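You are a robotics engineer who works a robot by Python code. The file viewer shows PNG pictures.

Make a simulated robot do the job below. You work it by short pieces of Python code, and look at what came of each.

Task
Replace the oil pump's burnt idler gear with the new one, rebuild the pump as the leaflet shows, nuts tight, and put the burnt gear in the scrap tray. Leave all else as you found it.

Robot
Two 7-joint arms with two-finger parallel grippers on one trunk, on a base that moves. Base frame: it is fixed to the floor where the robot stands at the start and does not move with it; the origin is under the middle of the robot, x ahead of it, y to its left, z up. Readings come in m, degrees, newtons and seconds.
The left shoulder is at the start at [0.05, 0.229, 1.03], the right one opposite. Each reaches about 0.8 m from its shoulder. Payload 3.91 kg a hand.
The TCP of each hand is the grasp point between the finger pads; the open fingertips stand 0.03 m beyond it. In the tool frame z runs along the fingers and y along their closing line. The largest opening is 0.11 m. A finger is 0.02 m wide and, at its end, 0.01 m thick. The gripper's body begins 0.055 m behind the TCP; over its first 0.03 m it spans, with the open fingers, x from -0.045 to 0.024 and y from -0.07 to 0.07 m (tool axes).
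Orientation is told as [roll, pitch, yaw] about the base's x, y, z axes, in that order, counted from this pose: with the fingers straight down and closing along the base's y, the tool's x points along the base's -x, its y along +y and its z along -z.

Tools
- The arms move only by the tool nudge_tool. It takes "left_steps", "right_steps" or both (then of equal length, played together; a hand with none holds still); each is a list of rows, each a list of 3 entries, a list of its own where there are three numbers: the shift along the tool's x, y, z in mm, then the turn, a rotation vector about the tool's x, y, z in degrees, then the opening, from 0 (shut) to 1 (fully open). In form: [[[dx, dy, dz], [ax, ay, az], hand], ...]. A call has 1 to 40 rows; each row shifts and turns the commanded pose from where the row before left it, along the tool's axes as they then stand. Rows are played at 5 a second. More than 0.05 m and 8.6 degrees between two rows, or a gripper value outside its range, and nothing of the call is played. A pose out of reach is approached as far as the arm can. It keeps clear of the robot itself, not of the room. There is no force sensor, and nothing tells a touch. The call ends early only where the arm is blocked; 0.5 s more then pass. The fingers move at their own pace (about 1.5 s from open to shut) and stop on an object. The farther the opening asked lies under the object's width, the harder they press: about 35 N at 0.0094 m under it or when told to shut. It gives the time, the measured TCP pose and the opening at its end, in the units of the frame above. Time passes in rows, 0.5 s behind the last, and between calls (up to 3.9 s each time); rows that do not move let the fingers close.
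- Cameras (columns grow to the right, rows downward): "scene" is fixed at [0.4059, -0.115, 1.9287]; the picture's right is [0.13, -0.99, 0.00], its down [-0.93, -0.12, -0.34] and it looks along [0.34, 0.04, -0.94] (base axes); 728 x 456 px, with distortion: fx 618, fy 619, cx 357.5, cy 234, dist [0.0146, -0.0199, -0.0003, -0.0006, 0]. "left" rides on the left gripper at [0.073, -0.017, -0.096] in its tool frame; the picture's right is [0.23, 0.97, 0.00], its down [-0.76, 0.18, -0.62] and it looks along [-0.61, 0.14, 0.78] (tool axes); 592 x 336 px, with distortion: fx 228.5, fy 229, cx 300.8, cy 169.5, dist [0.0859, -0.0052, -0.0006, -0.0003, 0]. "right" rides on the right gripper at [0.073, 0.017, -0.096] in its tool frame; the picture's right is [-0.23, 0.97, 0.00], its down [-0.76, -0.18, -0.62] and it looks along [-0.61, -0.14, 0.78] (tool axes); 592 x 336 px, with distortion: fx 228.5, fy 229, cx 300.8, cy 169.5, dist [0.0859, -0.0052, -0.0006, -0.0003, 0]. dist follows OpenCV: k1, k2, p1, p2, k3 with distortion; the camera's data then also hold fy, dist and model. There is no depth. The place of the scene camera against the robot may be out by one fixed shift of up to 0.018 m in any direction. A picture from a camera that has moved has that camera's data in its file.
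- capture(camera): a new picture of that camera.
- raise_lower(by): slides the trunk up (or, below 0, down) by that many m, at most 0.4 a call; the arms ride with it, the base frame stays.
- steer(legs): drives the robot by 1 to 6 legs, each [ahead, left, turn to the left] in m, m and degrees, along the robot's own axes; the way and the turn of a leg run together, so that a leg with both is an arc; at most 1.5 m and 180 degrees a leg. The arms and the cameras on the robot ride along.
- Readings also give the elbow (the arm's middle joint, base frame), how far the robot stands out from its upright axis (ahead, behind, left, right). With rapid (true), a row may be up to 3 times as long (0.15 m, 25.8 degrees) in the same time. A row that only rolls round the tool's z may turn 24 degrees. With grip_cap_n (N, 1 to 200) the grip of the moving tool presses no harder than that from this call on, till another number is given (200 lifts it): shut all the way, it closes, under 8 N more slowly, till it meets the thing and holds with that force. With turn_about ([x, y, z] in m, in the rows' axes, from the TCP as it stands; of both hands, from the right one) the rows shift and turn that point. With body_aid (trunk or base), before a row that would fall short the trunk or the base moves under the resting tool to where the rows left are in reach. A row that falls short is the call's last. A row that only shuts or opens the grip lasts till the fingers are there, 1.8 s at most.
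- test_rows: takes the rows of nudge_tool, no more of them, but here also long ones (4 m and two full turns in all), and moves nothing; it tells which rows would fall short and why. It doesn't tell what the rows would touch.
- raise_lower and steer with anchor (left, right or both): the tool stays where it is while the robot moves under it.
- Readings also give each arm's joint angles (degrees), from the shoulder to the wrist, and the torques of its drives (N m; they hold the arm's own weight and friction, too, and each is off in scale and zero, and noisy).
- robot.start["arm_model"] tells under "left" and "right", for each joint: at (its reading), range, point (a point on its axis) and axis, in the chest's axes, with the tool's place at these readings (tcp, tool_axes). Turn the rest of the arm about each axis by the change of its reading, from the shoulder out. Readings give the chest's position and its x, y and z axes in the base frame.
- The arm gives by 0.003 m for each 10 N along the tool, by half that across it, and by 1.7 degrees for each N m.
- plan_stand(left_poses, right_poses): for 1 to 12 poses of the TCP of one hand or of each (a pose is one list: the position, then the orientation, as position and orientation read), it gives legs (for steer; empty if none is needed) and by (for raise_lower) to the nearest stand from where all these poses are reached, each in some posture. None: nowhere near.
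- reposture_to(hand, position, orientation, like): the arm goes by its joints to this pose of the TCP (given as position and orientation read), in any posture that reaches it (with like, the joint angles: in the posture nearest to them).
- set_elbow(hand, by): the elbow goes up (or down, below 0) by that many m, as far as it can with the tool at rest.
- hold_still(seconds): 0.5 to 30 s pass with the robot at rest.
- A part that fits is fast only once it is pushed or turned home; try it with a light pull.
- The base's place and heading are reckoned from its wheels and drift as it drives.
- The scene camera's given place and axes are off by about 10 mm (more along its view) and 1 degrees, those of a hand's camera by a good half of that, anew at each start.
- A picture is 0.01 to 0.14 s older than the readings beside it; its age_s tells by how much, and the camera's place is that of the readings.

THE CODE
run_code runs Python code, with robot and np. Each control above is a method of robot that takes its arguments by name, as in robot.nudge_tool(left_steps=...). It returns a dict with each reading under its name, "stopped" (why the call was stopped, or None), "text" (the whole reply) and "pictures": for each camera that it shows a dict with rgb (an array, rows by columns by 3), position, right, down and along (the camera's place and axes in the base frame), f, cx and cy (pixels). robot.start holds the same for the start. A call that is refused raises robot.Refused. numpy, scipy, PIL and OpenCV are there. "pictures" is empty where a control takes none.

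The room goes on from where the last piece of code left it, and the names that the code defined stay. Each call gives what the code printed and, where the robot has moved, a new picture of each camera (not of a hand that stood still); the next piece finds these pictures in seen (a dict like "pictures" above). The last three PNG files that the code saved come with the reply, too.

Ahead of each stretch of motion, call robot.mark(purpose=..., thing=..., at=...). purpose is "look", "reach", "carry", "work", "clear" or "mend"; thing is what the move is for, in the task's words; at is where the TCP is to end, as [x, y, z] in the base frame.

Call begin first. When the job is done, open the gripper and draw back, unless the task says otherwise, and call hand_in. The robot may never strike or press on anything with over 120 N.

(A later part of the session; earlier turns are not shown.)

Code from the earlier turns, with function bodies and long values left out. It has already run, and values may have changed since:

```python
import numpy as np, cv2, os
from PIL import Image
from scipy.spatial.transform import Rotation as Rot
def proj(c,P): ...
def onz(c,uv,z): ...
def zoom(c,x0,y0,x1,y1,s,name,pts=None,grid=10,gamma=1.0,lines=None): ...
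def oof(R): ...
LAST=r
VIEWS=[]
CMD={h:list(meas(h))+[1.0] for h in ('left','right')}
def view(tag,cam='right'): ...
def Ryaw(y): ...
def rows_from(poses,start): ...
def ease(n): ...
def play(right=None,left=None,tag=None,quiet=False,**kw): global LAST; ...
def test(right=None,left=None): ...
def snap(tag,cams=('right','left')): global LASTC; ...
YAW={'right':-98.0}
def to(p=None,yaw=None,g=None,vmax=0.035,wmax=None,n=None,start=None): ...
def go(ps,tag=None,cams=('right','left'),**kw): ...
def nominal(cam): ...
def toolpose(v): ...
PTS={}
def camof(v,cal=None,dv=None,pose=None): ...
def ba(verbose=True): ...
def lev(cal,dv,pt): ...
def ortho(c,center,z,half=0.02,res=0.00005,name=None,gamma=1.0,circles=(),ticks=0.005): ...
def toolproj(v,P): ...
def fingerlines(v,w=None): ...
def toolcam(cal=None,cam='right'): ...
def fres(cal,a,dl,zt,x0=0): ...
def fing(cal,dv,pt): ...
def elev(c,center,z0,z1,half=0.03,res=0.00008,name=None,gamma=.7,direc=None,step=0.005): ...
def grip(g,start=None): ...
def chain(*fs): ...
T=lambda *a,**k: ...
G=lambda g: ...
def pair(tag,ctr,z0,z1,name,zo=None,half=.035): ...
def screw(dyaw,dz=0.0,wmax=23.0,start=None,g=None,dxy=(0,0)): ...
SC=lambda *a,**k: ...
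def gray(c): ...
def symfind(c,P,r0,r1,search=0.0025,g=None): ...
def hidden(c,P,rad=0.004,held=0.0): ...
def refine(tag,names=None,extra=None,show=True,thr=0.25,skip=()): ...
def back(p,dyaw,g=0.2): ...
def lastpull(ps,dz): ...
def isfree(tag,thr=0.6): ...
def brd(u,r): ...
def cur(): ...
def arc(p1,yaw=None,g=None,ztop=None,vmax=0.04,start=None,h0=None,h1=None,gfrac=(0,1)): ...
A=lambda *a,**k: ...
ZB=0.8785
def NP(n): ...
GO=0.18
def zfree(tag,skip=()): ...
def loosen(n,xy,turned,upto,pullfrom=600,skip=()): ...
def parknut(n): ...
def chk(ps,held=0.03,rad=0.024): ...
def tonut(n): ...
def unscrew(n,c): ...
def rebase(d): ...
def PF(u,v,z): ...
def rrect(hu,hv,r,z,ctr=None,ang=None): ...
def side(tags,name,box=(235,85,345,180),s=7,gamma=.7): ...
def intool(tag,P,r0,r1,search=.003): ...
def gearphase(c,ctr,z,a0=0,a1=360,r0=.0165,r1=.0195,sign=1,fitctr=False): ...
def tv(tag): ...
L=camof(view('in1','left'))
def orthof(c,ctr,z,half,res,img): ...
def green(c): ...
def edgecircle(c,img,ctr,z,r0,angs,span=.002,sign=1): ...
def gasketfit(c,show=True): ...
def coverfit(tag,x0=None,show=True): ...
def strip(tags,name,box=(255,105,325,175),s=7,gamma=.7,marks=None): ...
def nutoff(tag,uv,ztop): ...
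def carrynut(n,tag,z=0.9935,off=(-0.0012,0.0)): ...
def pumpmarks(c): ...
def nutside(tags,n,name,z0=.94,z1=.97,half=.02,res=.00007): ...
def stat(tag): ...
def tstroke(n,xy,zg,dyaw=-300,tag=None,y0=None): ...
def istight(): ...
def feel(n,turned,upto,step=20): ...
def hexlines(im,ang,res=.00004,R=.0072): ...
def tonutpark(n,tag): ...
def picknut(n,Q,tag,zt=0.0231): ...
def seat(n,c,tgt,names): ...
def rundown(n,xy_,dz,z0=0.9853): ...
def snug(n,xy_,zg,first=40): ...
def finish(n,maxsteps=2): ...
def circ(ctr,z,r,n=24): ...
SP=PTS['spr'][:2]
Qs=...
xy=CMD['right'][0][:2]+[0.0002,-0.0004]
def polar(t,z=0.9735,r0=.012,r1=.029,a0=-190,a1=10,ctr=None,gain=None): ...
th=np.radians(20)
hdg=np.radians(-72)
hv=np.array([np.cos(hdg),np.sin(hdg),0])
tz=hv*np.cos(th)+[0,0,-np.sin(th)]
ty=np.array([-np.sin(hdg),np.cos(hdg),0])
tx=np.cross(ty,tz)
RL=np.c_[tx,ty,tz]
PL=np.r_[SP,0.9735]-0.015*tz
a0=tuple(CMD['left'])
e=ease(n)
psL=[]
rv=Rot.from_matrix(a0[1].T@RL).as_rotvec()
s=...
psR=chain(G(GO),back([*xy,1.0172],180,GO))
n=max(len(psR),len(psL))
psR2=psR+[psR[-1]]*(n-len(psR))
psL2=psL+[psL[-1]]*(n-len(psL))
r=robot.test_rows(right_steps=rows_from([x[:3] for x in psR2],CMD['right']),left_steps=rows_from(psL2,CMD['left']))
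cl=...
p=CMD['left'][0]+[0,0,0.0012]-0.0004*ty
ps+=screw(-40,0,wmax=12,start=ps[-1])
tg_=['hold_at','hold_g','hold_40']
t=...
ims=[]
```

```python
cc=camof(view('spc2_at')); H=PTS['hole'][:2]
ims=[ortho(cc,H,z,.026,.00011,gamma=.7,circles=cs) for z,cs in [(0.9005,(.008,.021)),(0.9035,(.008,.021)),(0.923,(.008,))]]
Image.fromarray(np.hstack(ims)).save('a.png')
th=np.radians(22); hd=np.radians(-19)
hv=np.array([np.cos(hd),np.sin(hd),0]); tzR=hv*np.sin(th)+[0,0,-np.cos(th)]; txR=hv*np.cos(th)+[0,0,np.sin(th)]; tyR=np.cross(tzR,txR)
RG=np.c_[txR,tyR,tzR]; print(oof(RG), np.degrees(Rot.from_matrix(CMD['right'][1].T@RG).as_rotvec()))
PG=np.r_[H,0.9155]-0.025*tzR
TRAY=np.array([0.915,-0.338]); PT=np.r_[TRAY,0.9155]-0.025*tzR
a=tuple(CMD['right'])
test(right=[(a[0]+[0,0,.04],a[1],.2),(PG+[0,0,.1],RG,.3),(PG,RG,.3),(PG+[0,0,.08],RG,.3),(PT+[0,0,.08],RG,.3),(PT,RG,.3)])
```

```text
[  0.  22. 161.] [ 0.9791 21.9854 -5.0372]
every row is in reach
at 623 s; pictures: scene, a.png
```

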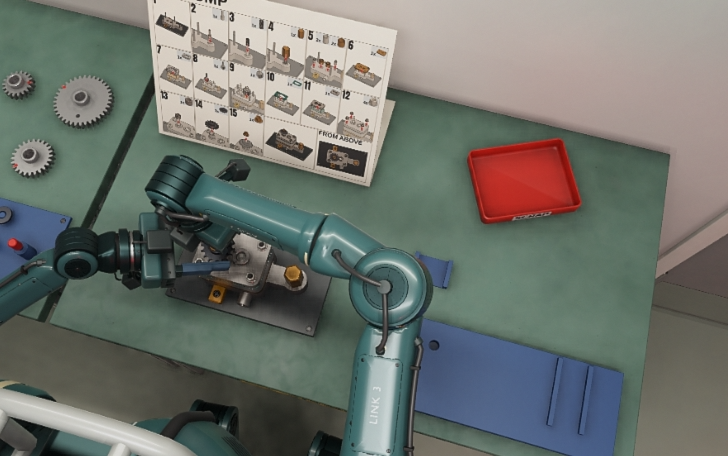

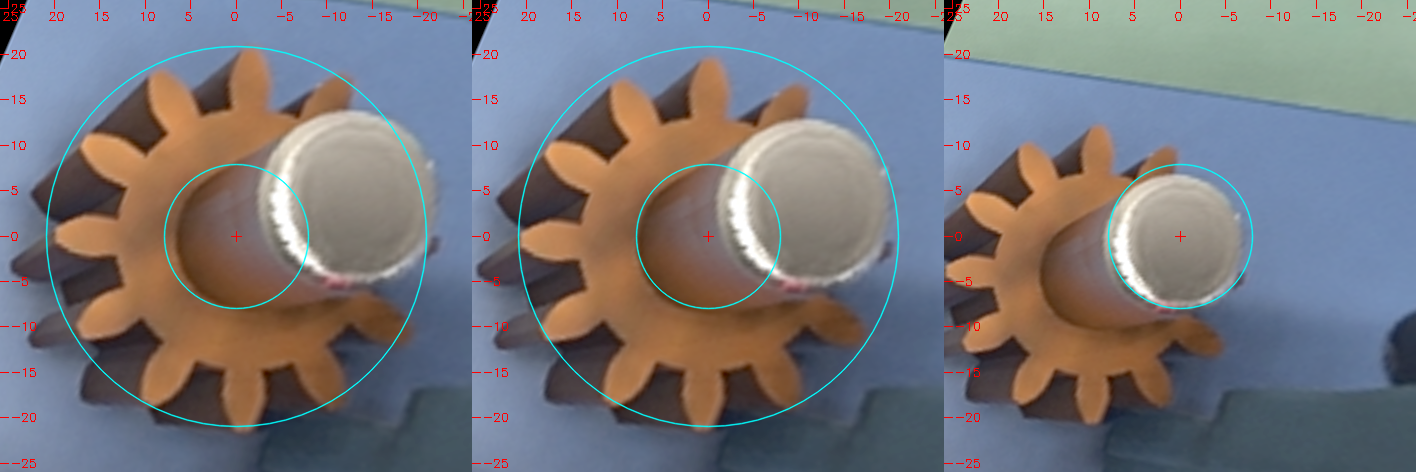

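```python
H=np.array([0.6154,-0.1382]); PG=np.r_[H,0.9155]-0.025*tzR-[0.0005,0.0003,0.0015]
robot.mark(purpose="clear",thing="sprocket nut",at=list(CMD['right'][0]+[0,0,.03]))
pl=CMD['left'][0].copy()
play(right=[(CMD['right'][0],CMD['right'][1],0.2)],left=[(pl,RL,0.68)],quiet=True)
R0=CMD['right'][1].copy()
p1=to(CMD['right'][0]+[0,0,.025],vmax=.014)
p2=arc(PG+[0,0,.028],g=0.3,ztop=1.10,start=p1[-1],gfrac=(0.2,0.7)); p3=to(PG,vmax=.011,start=p2[-1])
rv=Rot.from_matrix(R0.T@RG).as_rotvec(); k=np.clip(np.arange(1,len(p2)+1)/(len(p2)-3),0,1); k=k*k*(3-2*k)
psR=[x[:3] for x in p1]+[(x[0],R0@Rot.from_rotvec(rv*s).as_matrix(),x[2]) for x,s in zip(p2,k)]+[(x[0],RG,x[2]) for x in p3]
psB=[(p,R,g) for p,R,g in psL[::-1][1:]]+[a0]
psB=[(p+[0,0,.0012]*np.array(1-i/len(psB)),R,g) for i,(p,R,g) in enumerate(psB)]
chk([x for x in psR[3:]],rad=.02); print(np.array([p[0] for p in psR]).round(3))
robot.mark(purpose="reach",thing="burnt idler gear",at=list(PG))
play(right=psR,left=psB); snap('old2_at')
cc=camof(view('old2_at')); print(cc['TP'],oof(cc['TR']))
Qs,s=symfind(cc,np.r_[H,0.923],.005,.009,search=.004); print(Qs,s,((np.r_[Qs[:2],0.9155]-cc['TP'])@cc['TR']*1000).round(1))
zoom(view('old2_at'),235,85,345,185,6,'a.png',gamma=.7,pts=proj(cc,[Qs]))
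```

```text
rows 16 clear mm ['shaft 49', 'cap 106']
[[ 0.698  0.159  1.03 ]
 [ 0.698  0.159  1.042]
 [ 0.698  0.158  1.055]
 [ 0.694  0.145  1.076]
 [ 0.683  0.111  1.089]
 [ 0.672  0.076  1.093]
 [ 0.661  0.04   1.095]
 [ 0.65   0.004  1.094]
 [ 0.639 -0.031  1.09 ]
 [ 0.628 -0.066  1.082]
 [ 0.617 -0.099  1.067]
 [ 0.61  -0.123  1.039]
 [ 0.607 -0.133  1.004]
 [ 0.606 -0.135  0.978]
 [ 0.606 -0.135  0.965]
 [ 0.606 -0.135  0.961]
 [ 0.606 -0.135  0.951]
 [ 0.606 -0.135  0.942]
 [ 0.606 -0.135  0.937]]
Traceback (most recent call last):
  File "code130", line 14, in <module>
    play(right=psR,left=psB); snap('old2_at')
    ~~~~^^^^^^^^^^^^^^^^^^^^
  File "code7", line 55, in play
    r=robot.nudge_tool(**a,**kw); LAST=r
Refused: row 1 steps farther than a row can; nothing moved
at 624 s; pictures: scene, right, left
```

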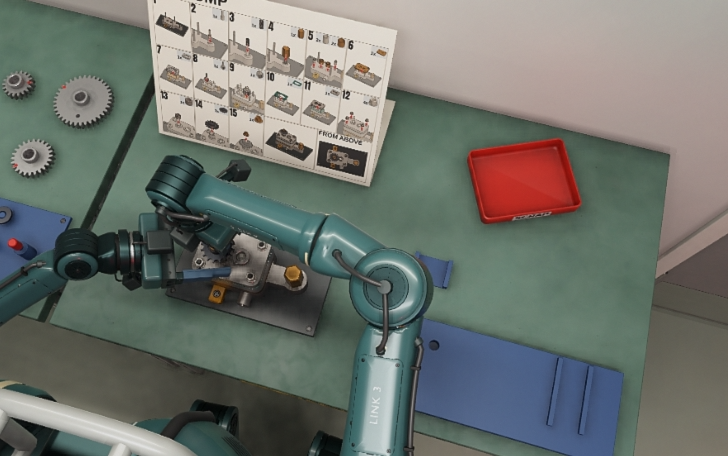

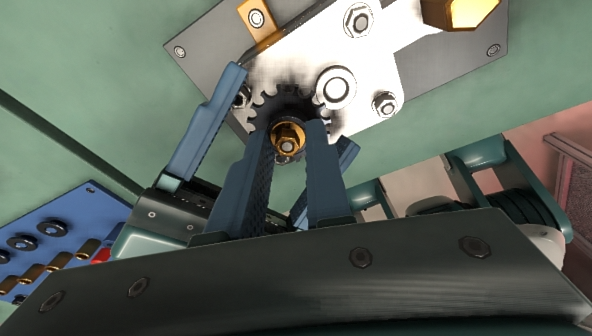

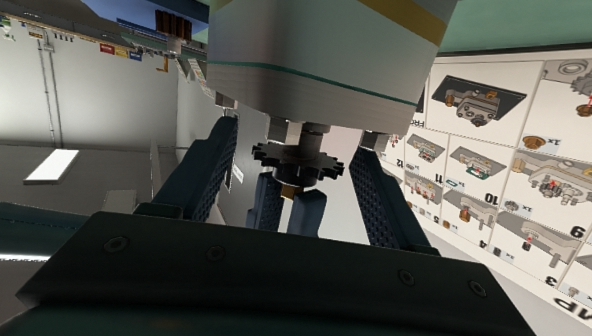

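```python
rr=rows_from(psR,CMD['right']); rl=rows_from(psB,CMD['left'])
for i,r in enumerate(rr): print('R',i,round(np.linalg.norm(r[0]),1),round(np.linalg.norm(r[1]),1),round(r[2],2))
for i,r in enumerate(rl): print('L',i,round(np.linalg.norm(r[0]),1),round(np.linalg.norm(r[1]),1),round(r[2],2))
print(CMD['left'][0],CMD['right'][0],YAW)
```

```text
R 0 12.5 155.9 0.2
R 1 12.5 0.0 0.2
R 2 12.4 155.8 0.2
R 3 25.6 1.7 0.2
R 4 37.3 2.5 0.2
R 5 37.5 3.1 0.21
R 6 37.5 3.3 0.23
R 7 37.5 3.3 0.25
R 8 37.5 3.1 0.27
R 9 37.5 2.5 0.29
R 10 37.4 1.7 0.3
R 11 37.1 0.6 0.3
R 12 37.3 0.0 0.3
R 13 26.2 0.0 0.3
R 14 12.4 0.0 0.3
R 15 4.7 0.0 0.3
R 16 9.3 0.0 0.3
R 17 9.3 0.0 0.3
R 18 4.7 0.0 0.3
L 0 5.0 0.0 0.68
L 1 10.7 0.0 0.68
L 2 15.7 0.0 0.68
L 3 16.2 0.0 0.68
L 4 16.6 0.0 0.68
L 5 17.0 1.6 0.7
L 6 17.3 4.1 0.76
L 7 17.7 5.3 0.84
L 8 18.1 5.3 0.92
L 9 18.6 4.1 0.98
L 10 13.3 1.5 1.0
L 11 6.4 0.2 1.0
[0.6938 0.1729 0.9798] [0.6981 0.1592 1.0172] {'right': np.float64(-204.10000000000002)}
at 624 s; pictures: none, as the robot has not moved
```

```python
R0=np.diag([-1.,1.,-1.])
assert np.allclose(Ryaw(YAW['right']),CMD['right'][1],atol=1e-6)
Rs=CMD['right'][1].copy()
p1=to(CMD['right'][0]+[0,0,.025],vmax=.014)
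psR=[x[:3] for x in p1]+psR[2:]
rr=rows_from(psR,CMD['right']); print(max(np.linalg.norm(r[1]) for r in rr),max(np.linalg.norm(r[0]) for r in rr))
assert max(np.linalg.norm(r[1]) for r in rr)<4
robot.mark(purpose="reach",thing="burnt idler gear",at=list(PG))
play(right=psR,left=psB); snap('old2_at')
cc=camof(view('old2_at')); print(cc['TP'],oof(cc['TR']))
Qs,s=symfind(cc,np.r_[H,0.923],.005,.009,search=.004); print(Qs,s,((np.r_[Qs[:2],0.9155]-cc['TP'])@cc['TR']*1000).round(1))
zoom(view('old2_at'),235,85,345,185,6,'a.png',gamma=.7,pts=proj(cc,[Qs]))
```

```text
3.341293328884329 37.49287523949565
right t 627.8 pos [ 0.6067 -0.1356  0.94  ] ori [-0.1, 21.8, 160.9] w 0.0325 | meas-cmd mm [ 0.7 -0.1  2.8] deg [ 0.2  0.2 -0.1] 
   q [105.9, 56.3, -115.7, 140.2, -116.2, 78.0, 99.6] tau [9.73, -1.79, 4.73, -0.15, -0.28, 0.03, 0.08] stopped None
left t 627.8 pos [0.6409 0.3332 1.0097] ori [-0.1, -48.0, -74.7] w 0.1076 | meas-cmd mm [-1.   0.2 -0.4] deg [-0.   0.1  0.2] 
   q [-26.9, 70.5, 33.7, 132.0, 109.5, -66.7, -39.0] tau [4.06, 8.03, 5.46, 1.27, 0.42, 0.64, 0.02] stopped None
[ 0.6071 -0.1361  0.9398] [ -0.0224  21.8625 160.9253]
[ 0.6173 -0.1392  0.923 ] 0.828951895236969 [ 0.8 -0.4 26.5]
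at 628 s; pictures: scene, right, left, a.png
```

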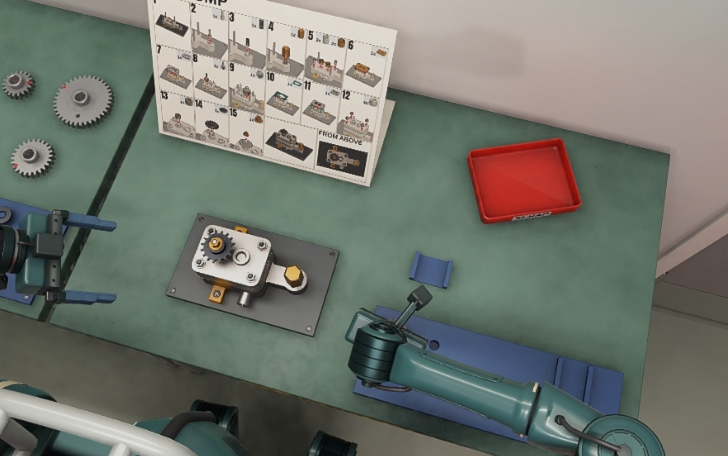

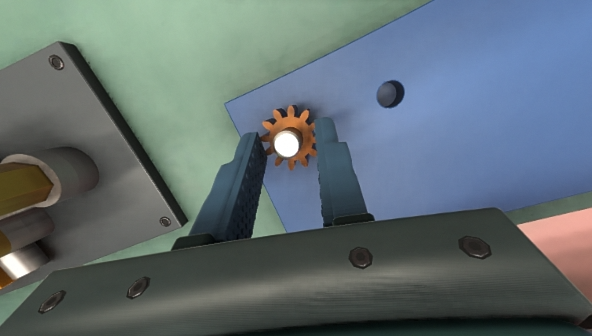

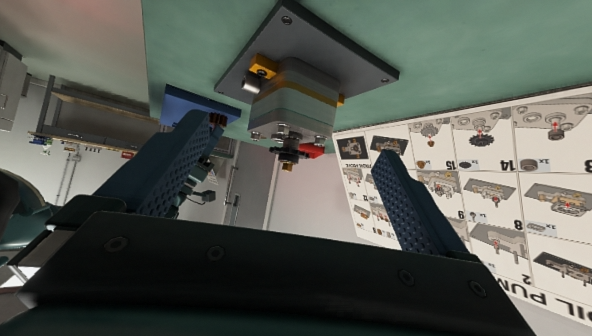

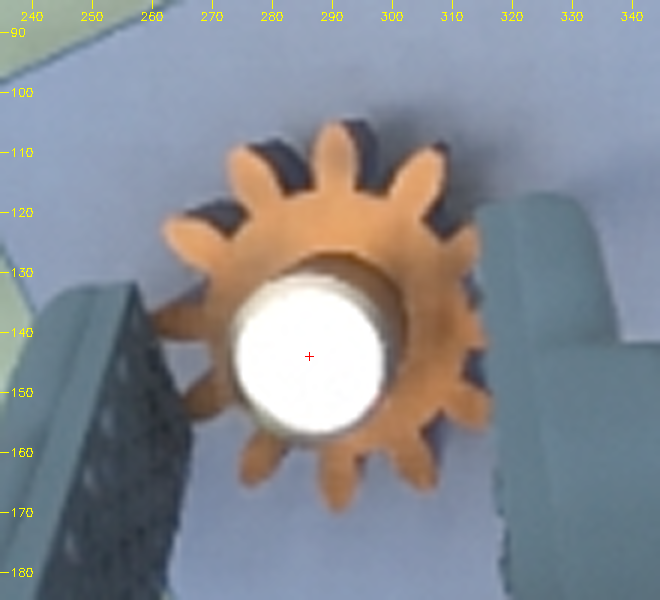

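```python
p=CMD['right'][0]+[0.0005,-0.0003,-0.0015]
play(right=[(p,RG,0.3),(p,RG,0.0)]); zpick=LAST['right_position'][2]; wpick=LAST['right_gripper_width']
assert 0.012<wpick<0.017
PT=np.r_[TRAY-0.025*tzR[:2],p[2]]
robot.mark(purpose="carry",thing="burnt idler gear",at=[*PT[:2],zpick-0.003])
p1=to(p+[0,0,.022],vmax=.009); p2=arc(PT+[0,0,.022],ztop=p[2]+.105,start=p1[-1]); p3=to(PT+[0,0,.008],vmax=.008,start=p2[-1])
ps=[(x[0],RG,0.0) for x in p1+p2+p3]
print(np.array([np.r_[x[0][:2]+0.025*tzR[:2],x[0][2]-p[2]+0.8645] for x in ps]).round(3))
play(right=ps); snap('old2_tray')
cc=camof(view('old2_tray')); print(cc['TP'])
zoom(view('old2_tray'),180,20,420,230,4,'a.png',gamma=.7)
```

```text
right t 628.7 pos [ 0.6059 -0.1355  0.939 ] ori [-0.1, 21.9, 160.9] w 0.0149 | meas-cmd mm [-0.6  0.3  3.3] deg [ 0.1  0.1 -0.1] 
   q [105.6, 56.2, -115.8, 140.1, -116.5, 78.0, 99.7] tau [9.86, -1.99, 4.79, 0.17, -0.23, 0.06, 0.08] stopped None
[[ 0.615 -0.139  0.868]
 [ 0.615 -0.139  0.876]
 [ 0.615 -0.139  0.883]
 [ 0.615 -0.139  0.887]
 [ 0.616 -0.139  0.9  ]
 [ 0.623 -0.144  0.926]
 [ 0.65  -0.162  0.948]
 [ 0.683 -0.183  0.958]
 [ 0.715 -0.205  0.962]
 [ 0.749 -0.227  0.964]
 [ 0.782 -0.249  0.964]
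 [ 0.815 -0.271  0.962]
 [ 0.848 -0.293  0.958]
 [ 0.88  -0.315  0.948]
 [ 0.907 -0.333  0.926]
 [ 0.914 -0.338  0.9  ]
 [ 0.915 -0.338  0.887]
 [ 0.915 -0.338  0.88 ]
 [ 0.915 -0.338  0.872]]
right t 633.0 pos [ 0.9069 -0.3355  0.9458] ori [-0.1, 21.8, 160.9] w 0.0 | meas-cmd mm [ 0.8 -0.5  2.1] deg [ 0.2  0.2 -0.1] 
   q [93.1, 34.4, -104.8, 46.0, -88.2, 62.4, 25.4] tau [19.2, -0.31, 4.64, -1.39, -0.08, -0.24, 0.11] stopped None
[ 0.9067 -0.3356  0.9456]
at 633 s; pictures: scene, right, a.png
```

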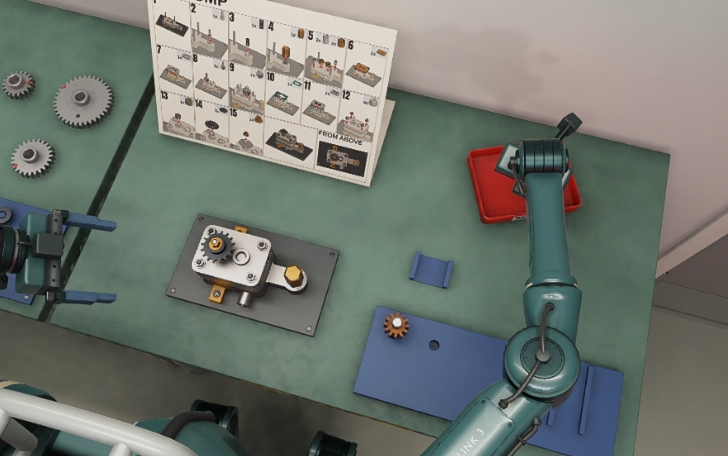

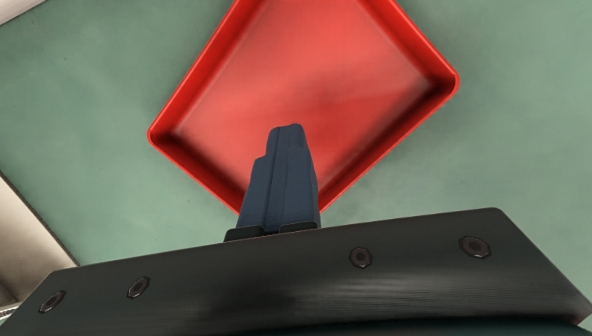

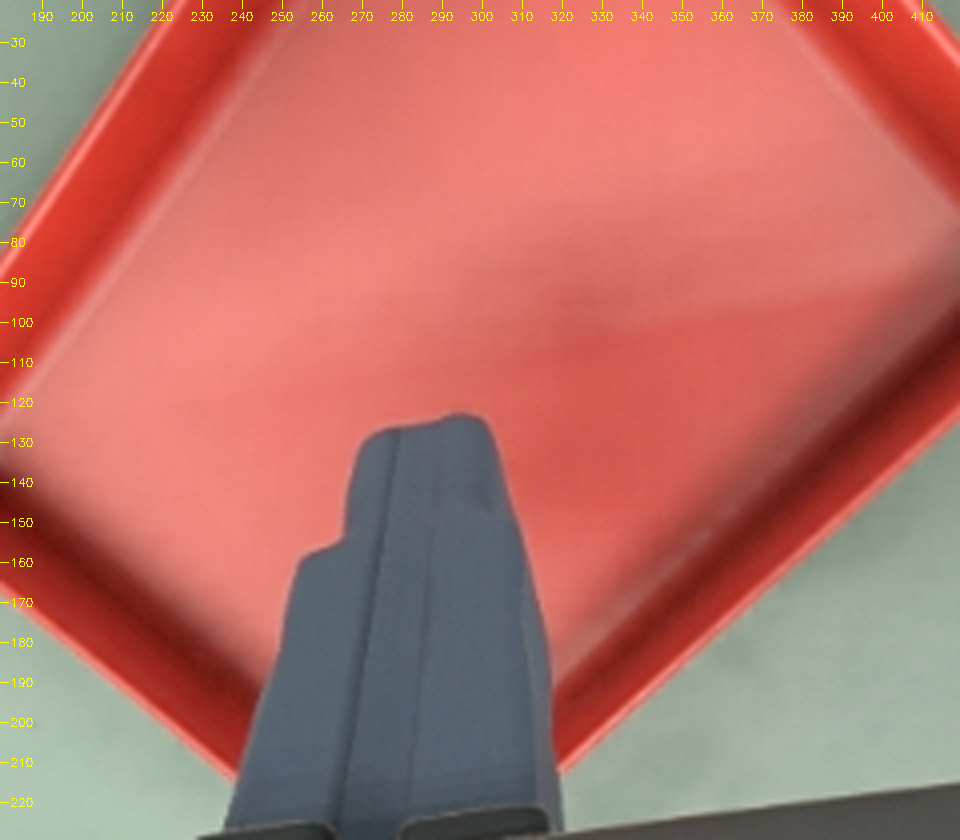

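```python
snap('slip',cams=('scene','left','right'))
print([ (v['tag']) for v in VIEWS if v['cam']=='scene'][-12:])
ims=[]
sv=[v for v in VIEWS if v['cam']=='scene']
zoom(view('slip','scene'),360,295,450,365,9,'a.png',gamma=.7)
ims=[]
for t in ['sn3_+1','slip']:
    zoom(view(t,'left'),185,95,255,150,9,'b.png',gamma=.5); ims.append(np.array(Image.open('b.png')))
Image.fromarray(np.hstack(ims)).save('b.png')
```

```text
['start', 'stand', 'in1', 'cov_dn0', 'old_over', 'FL2_at', 'slip']
at 633 s; pictures: a.png, b.png
```

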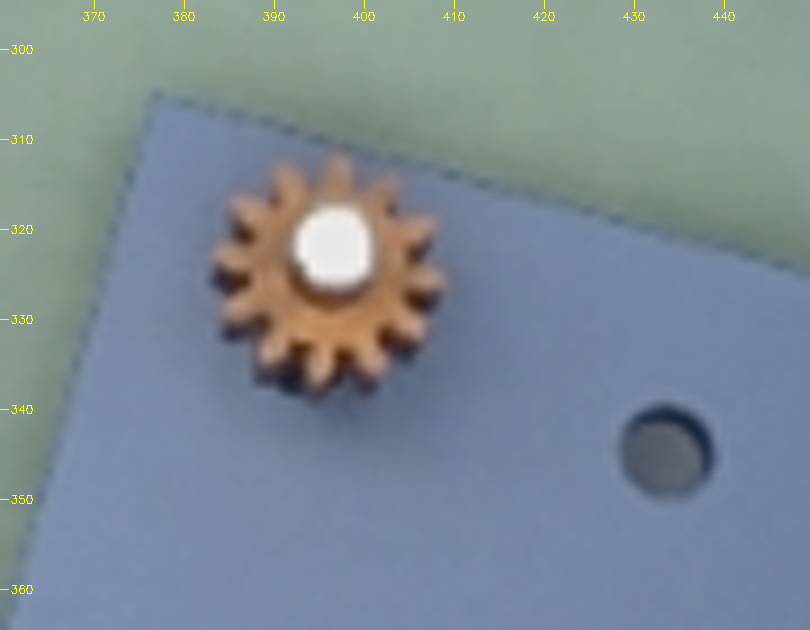

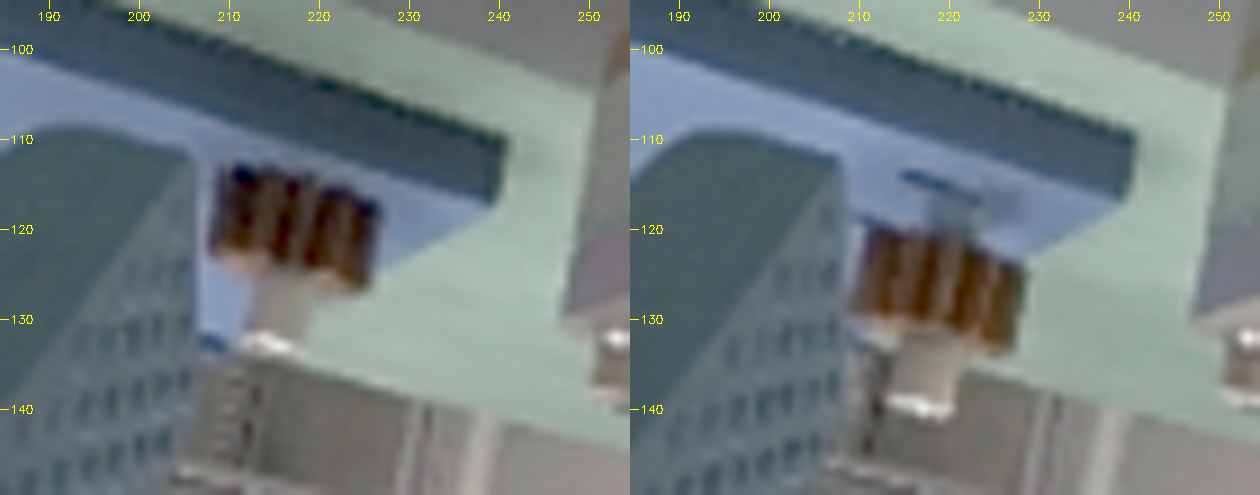

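```python
cs=camof(view('slip','scene'))
print('hole2 now',onz(cs,(433.7,344.8),ZB))
Qs,s=symfind(cs,np.array(onz(cs,(396.7,322.0),0.937)),.004,.010,search=.002); print('journal top',Qs,s)
for t in ['FL2_at','old_over','cov_dn0']:
    c_=camof(view(t,'scene')); Q_,s_=symfind(c_,np.r_[0.616,-0.1385,0.923],.004,.010,search=.004); print(t,Q_,s_)
cl=camof(view('slip','left')); print('left proj of estimate',proj(cl,[Qs]),'seen (216.8,139.8)')
cl0=camof(view('sn3_+1','left')); print('left proj before',proj(cl0,[[0.616,-0.1385,0.923]]),'seen (214.8,132.8)')
```

```text
hole2 now [ 0.6061 -0.2076  0.8785]
journal top [ 0.6234 -0.1405  0.937 ] 0.8088188171386719
FL2_at [ 0.6159 -0.1383  0.923 ] 0.8240707516670227
old_over [ 0.6164 -0.1407  0.923 ] 0.07776658982038498
cov_dn0 [ 0.6072 -0.1378  0.923 ] 0.5770213603973389
left proj of estimate [[217.2642 139.6447]] seen (216.8,139.8)
left proj before [[214.5637 133.2955]] seen (214.8,132.8)
at 633 s; pictures: none, as the robot has not moved
```

```python
H2=np.array([0.6235,-0.1407]); PG2=np.r_[H2,0.9055]-0.013*tzR-[0.0,0.0,0.0025]
robot.mark(purpose="mend",thing="burnt idler gear",at=list(PG2))
p2=arc(PG2+[0,0,.055],g=0.62,ztop=1.03,gfrac=(0.05,0.6)); p3=to(PG2,vmax=.014,start=p2[-1])
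ps=[(x[0],RG,x[2]) for x in p2+p3]
print(np.array([np.r_[x[0]+0.031*tzR,x[2]] for x in ps]).round(3))
play(right=ps); snap('old3_at')
cc=camof(view('old3_at')); print(cc['TP'],oof(cc['TR']))
Qs,s=symfind(cc,np.r_[H2,0.937],.005,.009,search=.004); print(Qs,s,((np.r_[Qs[:2],0.9055]-cc['TP'])@cc['TR']*1000).round(1))
zoom(view('old3_at'),205,85,375,215,5,'a.png',gamma=.7,pts=proj(cc,[Qs]))
zoom(view('old3_at','left'),185,95,255,165,9,'b.png',gamma=.5)
```

```text
[[ 0.917 -0.338  0.927  0.   ]
 [ 0.911 -0.334  0.953  0.049]
 [ 0.888 -0.319  0.977  0.151]
 [ 0.858 -0.298  0.988  0.252]
 [ 0.827 -0.277  0.993  0.354]
 [ 0.796 -0.256  0.996  0.456]
 [ 0.765 -0.235  0.997  0.558]
 [ 0.734 -0.214  0.996  0.62 ]
 [ 0.703 -0.192  0.994  0.62 ]
 [ 0.672 -0.171  0.988  0.62 ]
 [ 0.643 -0.152  0.975  0.62 ]
 [ 0.631 -0.144  0.954  0.62 ]
 [ 0.63  -0.143  0.941  0.62 ]
 [ 0.63  -0.143  0.934  0.62 ]
 [ 0.63  -0.143  0.921  0.62 ]
 [ 0.63  -0.143  0.907  0.62 ]
 [ 0.63  -0.143  0.893  0.62 ]
 [ 0.63  -0.143  0.886  0.62 ]]
right t 637.0 pos [ 0.6197 -0.1396  0.9181] ori [0.3, 21.8, 161.0] w 0.0683 | meas-cmd mm [ 0.8 -0.5  3. ] deg [-0.2  0.3 -0.1] 
   q [103.8, 54.7, -118.5, 136.8, -119.8, 75.2, 99.5] tau [9.74, -1.82, 4.75, 0.2, -0.32, -0.02, 0.1] stopped None
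[ 0.6194 -0.1394  0.9182] [  0.2597  21.8404 161.0239]
[ 0.6239 -0.1413  0.937 ] 0.7619864344596863 [-0.1  0.3 13.6]
at 637 s; pictures: scene, right, a.png, b.png
```

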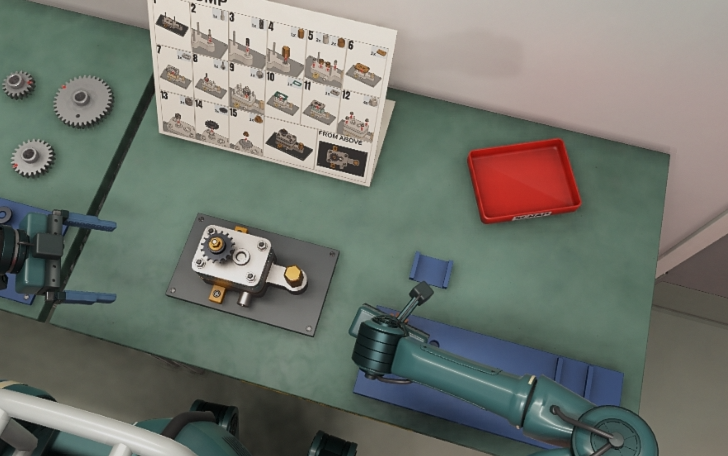

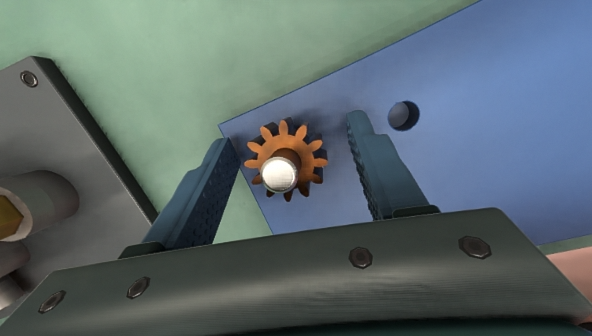

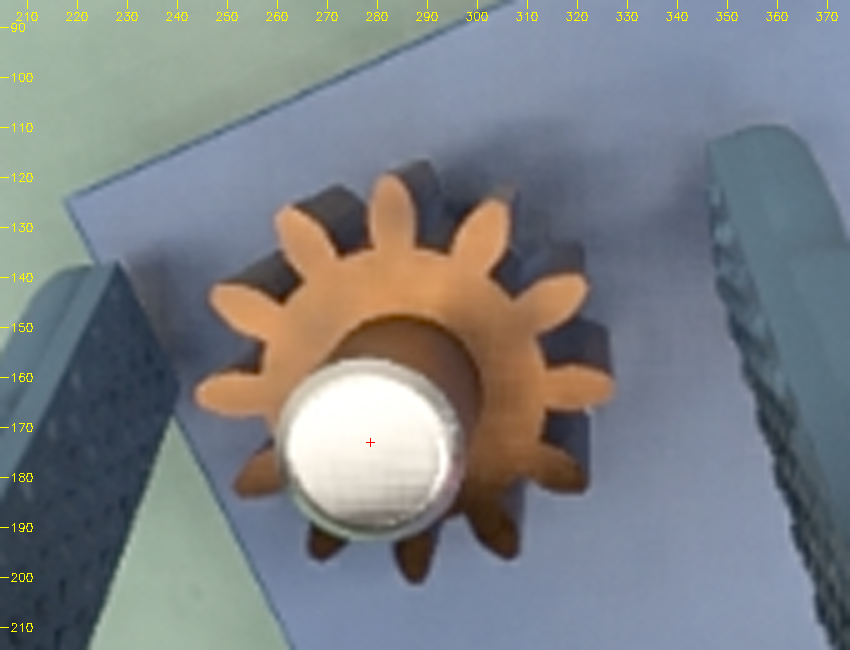

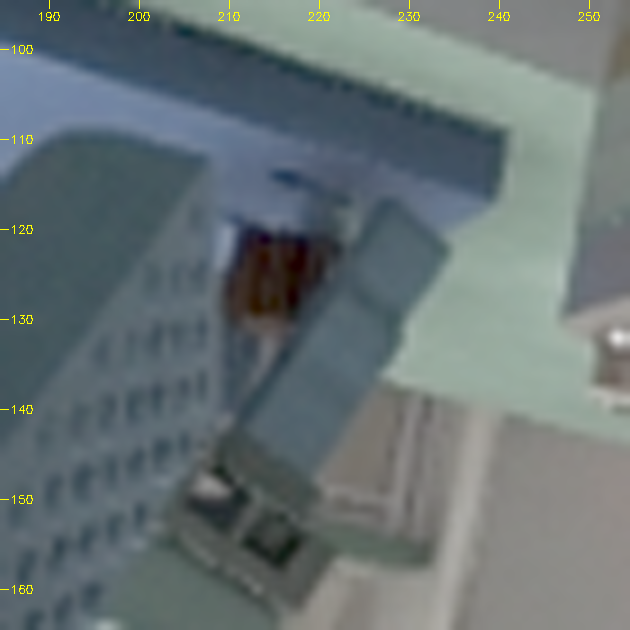

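```python
p=CMD['right'][0].copy()
play(right=[(p,RG,0.0)]); zpick=LAST['right_position'][2]; wpick=LAST['right_gripper_width']; snap('old3_g')
PT=np.r_[TRAY-0.013*tzR[:2],p[2]-(ZB-0.862)]
robot.mark(purpose="carry",thing="burnt idler gear",at=[*PT[:2],zpick-(ZB-0.862)])
if 0.035<wpick<0.044:
    play(right=[(x[0],RG,0.0) for x in to(p+[0,0,.012],vmax=.007)]); snap('old3_up')
strip(['old3_g','old3_up'],'a.png',box=(225,100,345,215),s=5)
```

```text
right t 638.0 pos [ 0.6198 -0.1396  0.9178] ori [0.3, 21.8, 161.0] w 0.041 | meas-cmd mm [ 0.9 -0.5  2.7] deg [-0.2  0.3 -0.1] 
   q [103.7, 54.7, -118.5, 136.8, -119.8, 75.2, 99.5] tau [10.45, -0.88, 4.92, 0.51, -0.24, 0.01, 0.05] stopped None
right t 638.8 pos [ 0.6205 -0.1404  0.9295] ori [0.3, 21.8, 161.0] w 0.041 | meas-cmd mm [ 1.6 -1.3  2.4] deg [-0.2  0.3 -0.1] 
   q [105.2, 55.1, -117.1, 137.2, -117.4, 76.3, 98.6] tau [11.43, -1.92, 5.7, 0.32, -0.35, 0.14, 0.09] stopped None
at 639 s; pictures: scene, right, a.png
```

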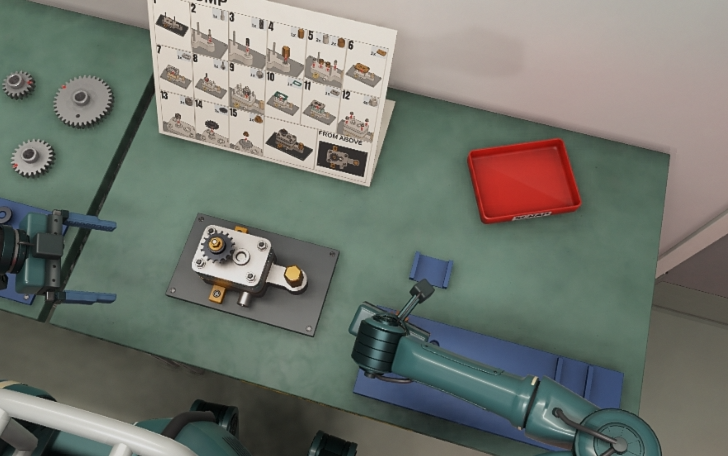

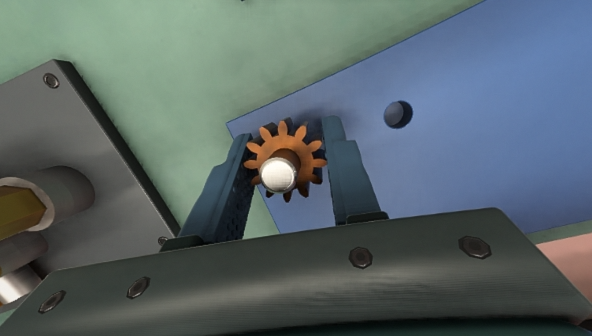

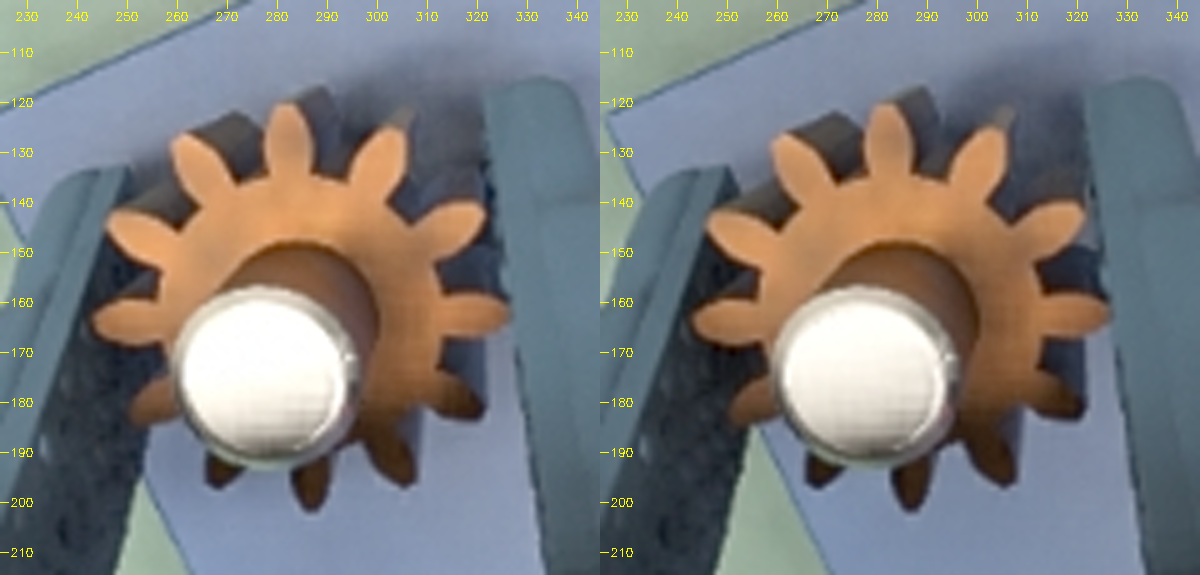

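```python
p2=arc(PT+[0,0,.022],ztop=p[2]+.075,vmax=.03); p3=to(PT+[0,0,.0005],vmax=.007,start=p2[-1])
ps=[(x[0],RG,0.0) for x in p2+p3]
print(np.array([np.r_[x[0][:2]+0.013*tzR[:2],x[0][2]-p[2]+ZB] for x in ps]).round(3))
play(right=ps); snap('old3_dn')
strip(['old3_up','old3_dn'],'a.png',box=(225,100,345,215),s=5)
```

```text
[[ 0.624 -0.141  0.9  ]
 [ 0.63  -0.145  0.919]
 [ 0.651 -0.159  0.935]
 [ 0.674 -0.175  0.942]
 [ 0.698 -0.191  0.946]
 [ 0.722 -0.208  0.948]
 [ 0.747 -0.224  0.949]
 [ 0.771 -0.24   0.949]
 [ 0.795 -0.257  0.949]
 [ 0.819 -0.273  0.947]
 [ 0.844 -0.29   0.945]
 [ 0.868 -0.306  0.94 ]
 [ 0.891 -0.322  0.931]
 [ 0.909 -0.334  0.913]
 [ 0.915 -0.338  0.894]
 [ 0.915 -0.338  0.884]
 [ 0.915 -0.338  0.881]
 [ 0.915 -0.338  0.876]
 [ 0.915 -0.338  0.871]
 [ 0.915 -0.338  0.865]
 [ 0.915 -0.338  0.862]]
right t 643.3 pos [ 0.9115 -0.3364  0.9019] ori [0.0, 22.1, 160.8] w 0.041 | meas-cmd mm [1.1 0.  2.8] deg [-0.  -0.1 -0.2] 
   q [88.4, 32.2, -106.0, 41.9, -87.3, 57.3, 24.2] tau [20.26, -0.22, 4.94, -2.34, -0.08, -0.39, 0.06] stopped None
at 643 s; pictures: scene, right, a.png
```

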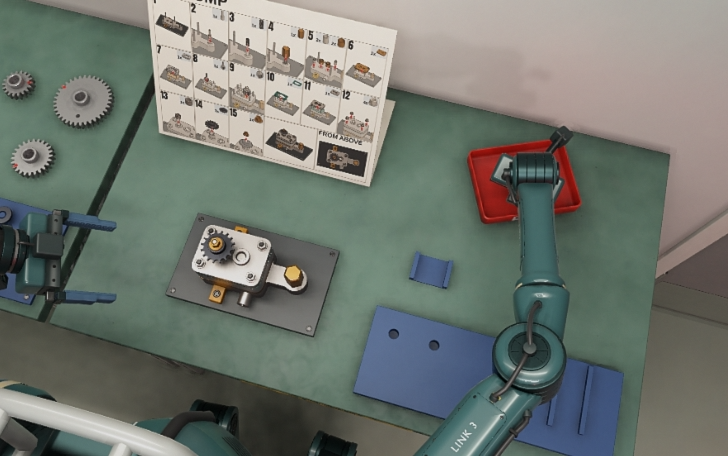

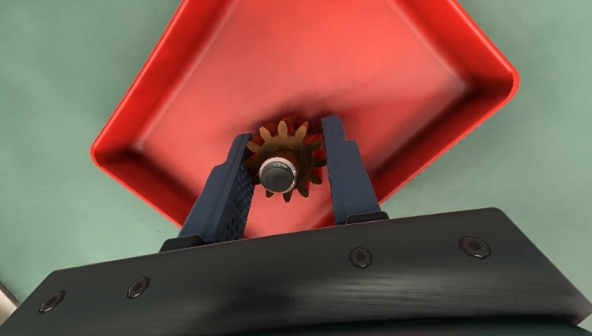

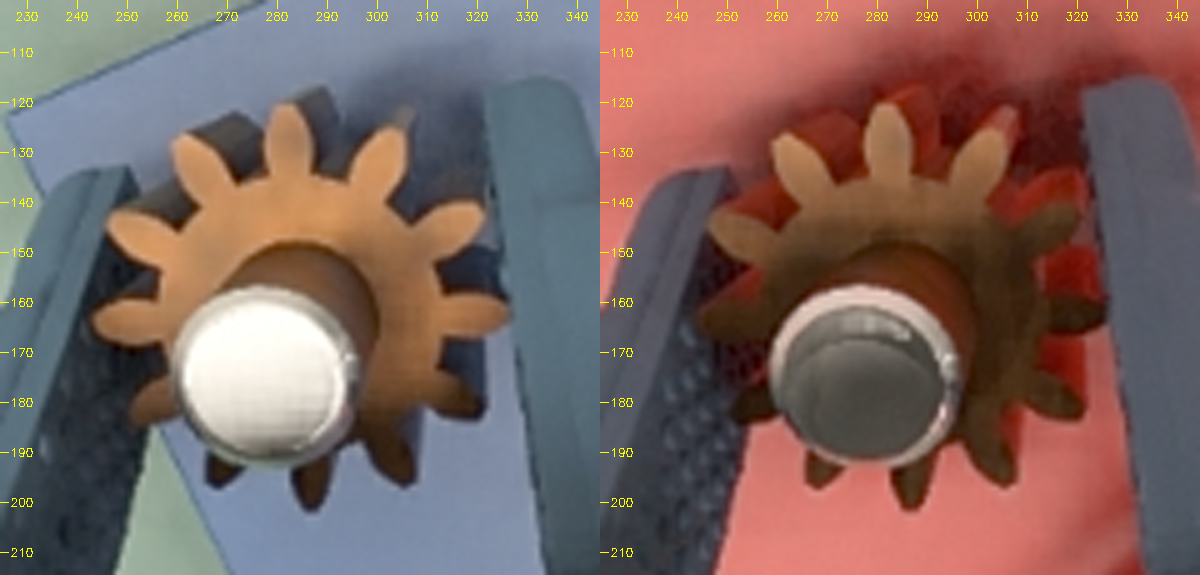

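```python
p=CMD['right'][0]+[0,0,-0.001]
END=np.array([0.74,-0.31,1.06])
play(right=[(p,RG,0.0)],quiet=True)
robot.mark(purpose="clear",thing="burnt idler gear",at=list(END))
ps=[(p,RG,0.58)]
for s in ease(11):
    q=(1-s)**3*p+3*(1-s)**2*s*(p+[-0.02,0.007,.09])+3*(1-s)*s**2*(p+[-0.06,0.015,.155])+s**3*END
    ps.append((q,RG,0.58+0.42*np.clip((s-0.3)/0.5,0,1)))
play(right=ps); snap('end',cams=('scene','left','right'))
zoom(view('end','scene'),150,110,620,350,3,'a.png',gamma=.8)
zoom(view('end','left'),230,60,350,185,7,'b.png',gamma=.6)
Image.fromarray(view('end','right')['rgb']).resize((1184,672),Image.BICUBIC).save('c.png')
```

```text
right t 647.0 pos [ 0.7401 -0.3094  1.0621] ori [0.0, 22.0, 160.8] w 0.1097 | meas-cmd mm [0.1 0.6 2.1] deg [-0.  -0.  -0.2] 
   q [117.6, 64.6, -109.4, 100.7, -93.7, 78.5, 47.6] tau [12.17, -4.94, 6.91, -2.46, -0.11, -0.15, 0.05] stopped None
at 647 s; pictures: scene, right, a.png, b.png, c.png
```

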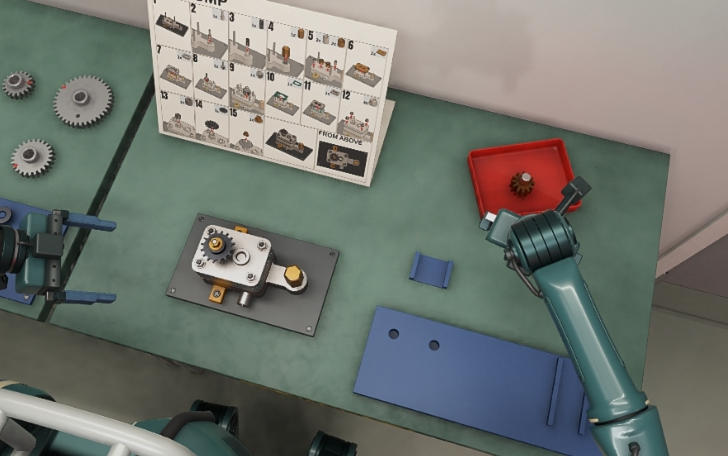

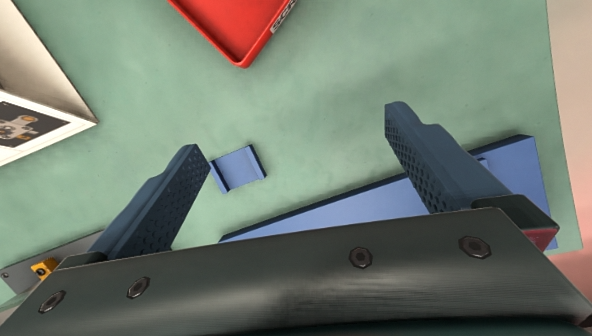

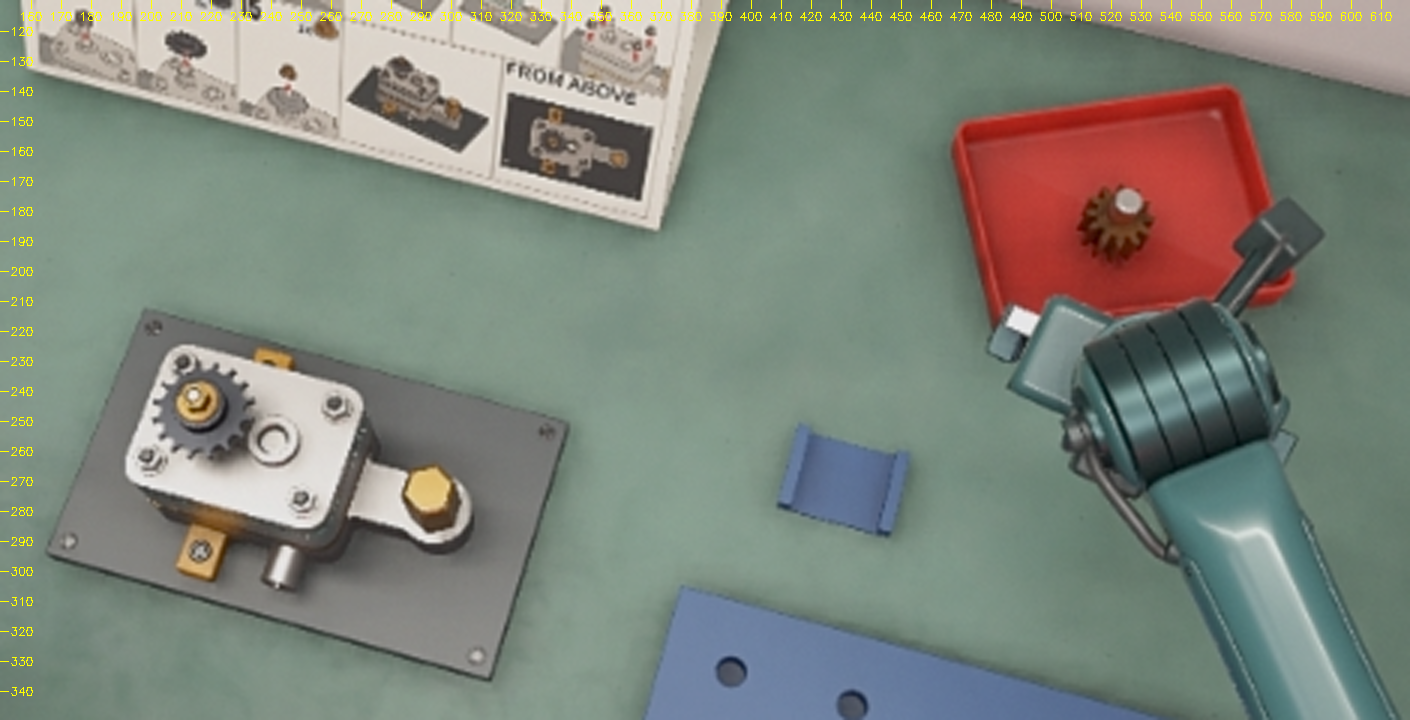

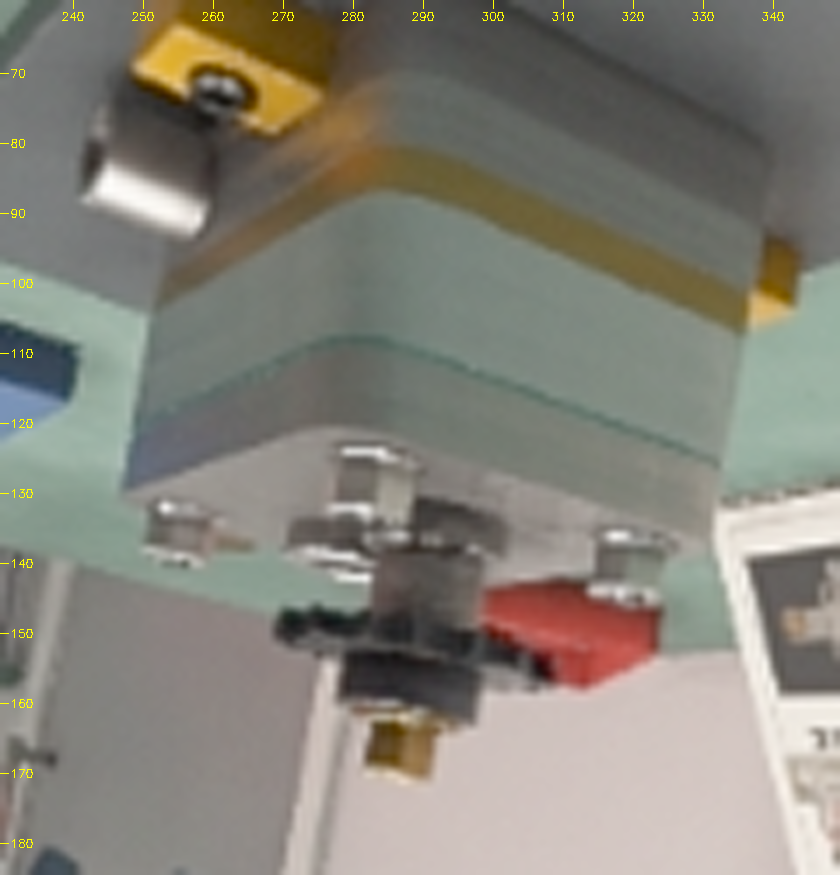

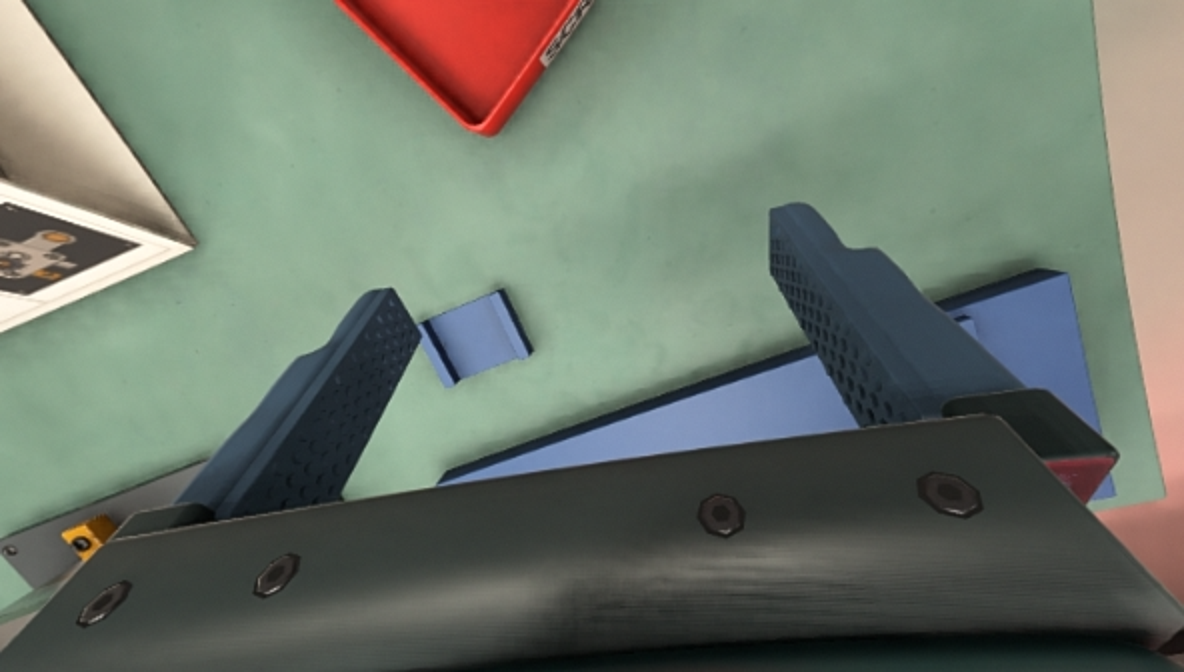

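```python
a=view('start','scene')['rgb']; b=view('end','scene')['rgb']
Image.fromarray(np.vstack([a,b])).resize((1092,1368),Image.BICUBIC).save('a.png')
ims=[]
for t in ['sn_down','sn_grip','end']:
    try:
        zoom(view(t,'left'),240,95,340,180,5,'b.png',gamma=.6); ims.append(np.array(Image.open('b.png')))
    except Exception as e: print(t,e)
Image.fromarray(np.hstack(ims)).save('b.png')
```

```text
sn_down list index out of range
at 647 s; pictures: a.png, b.png
```

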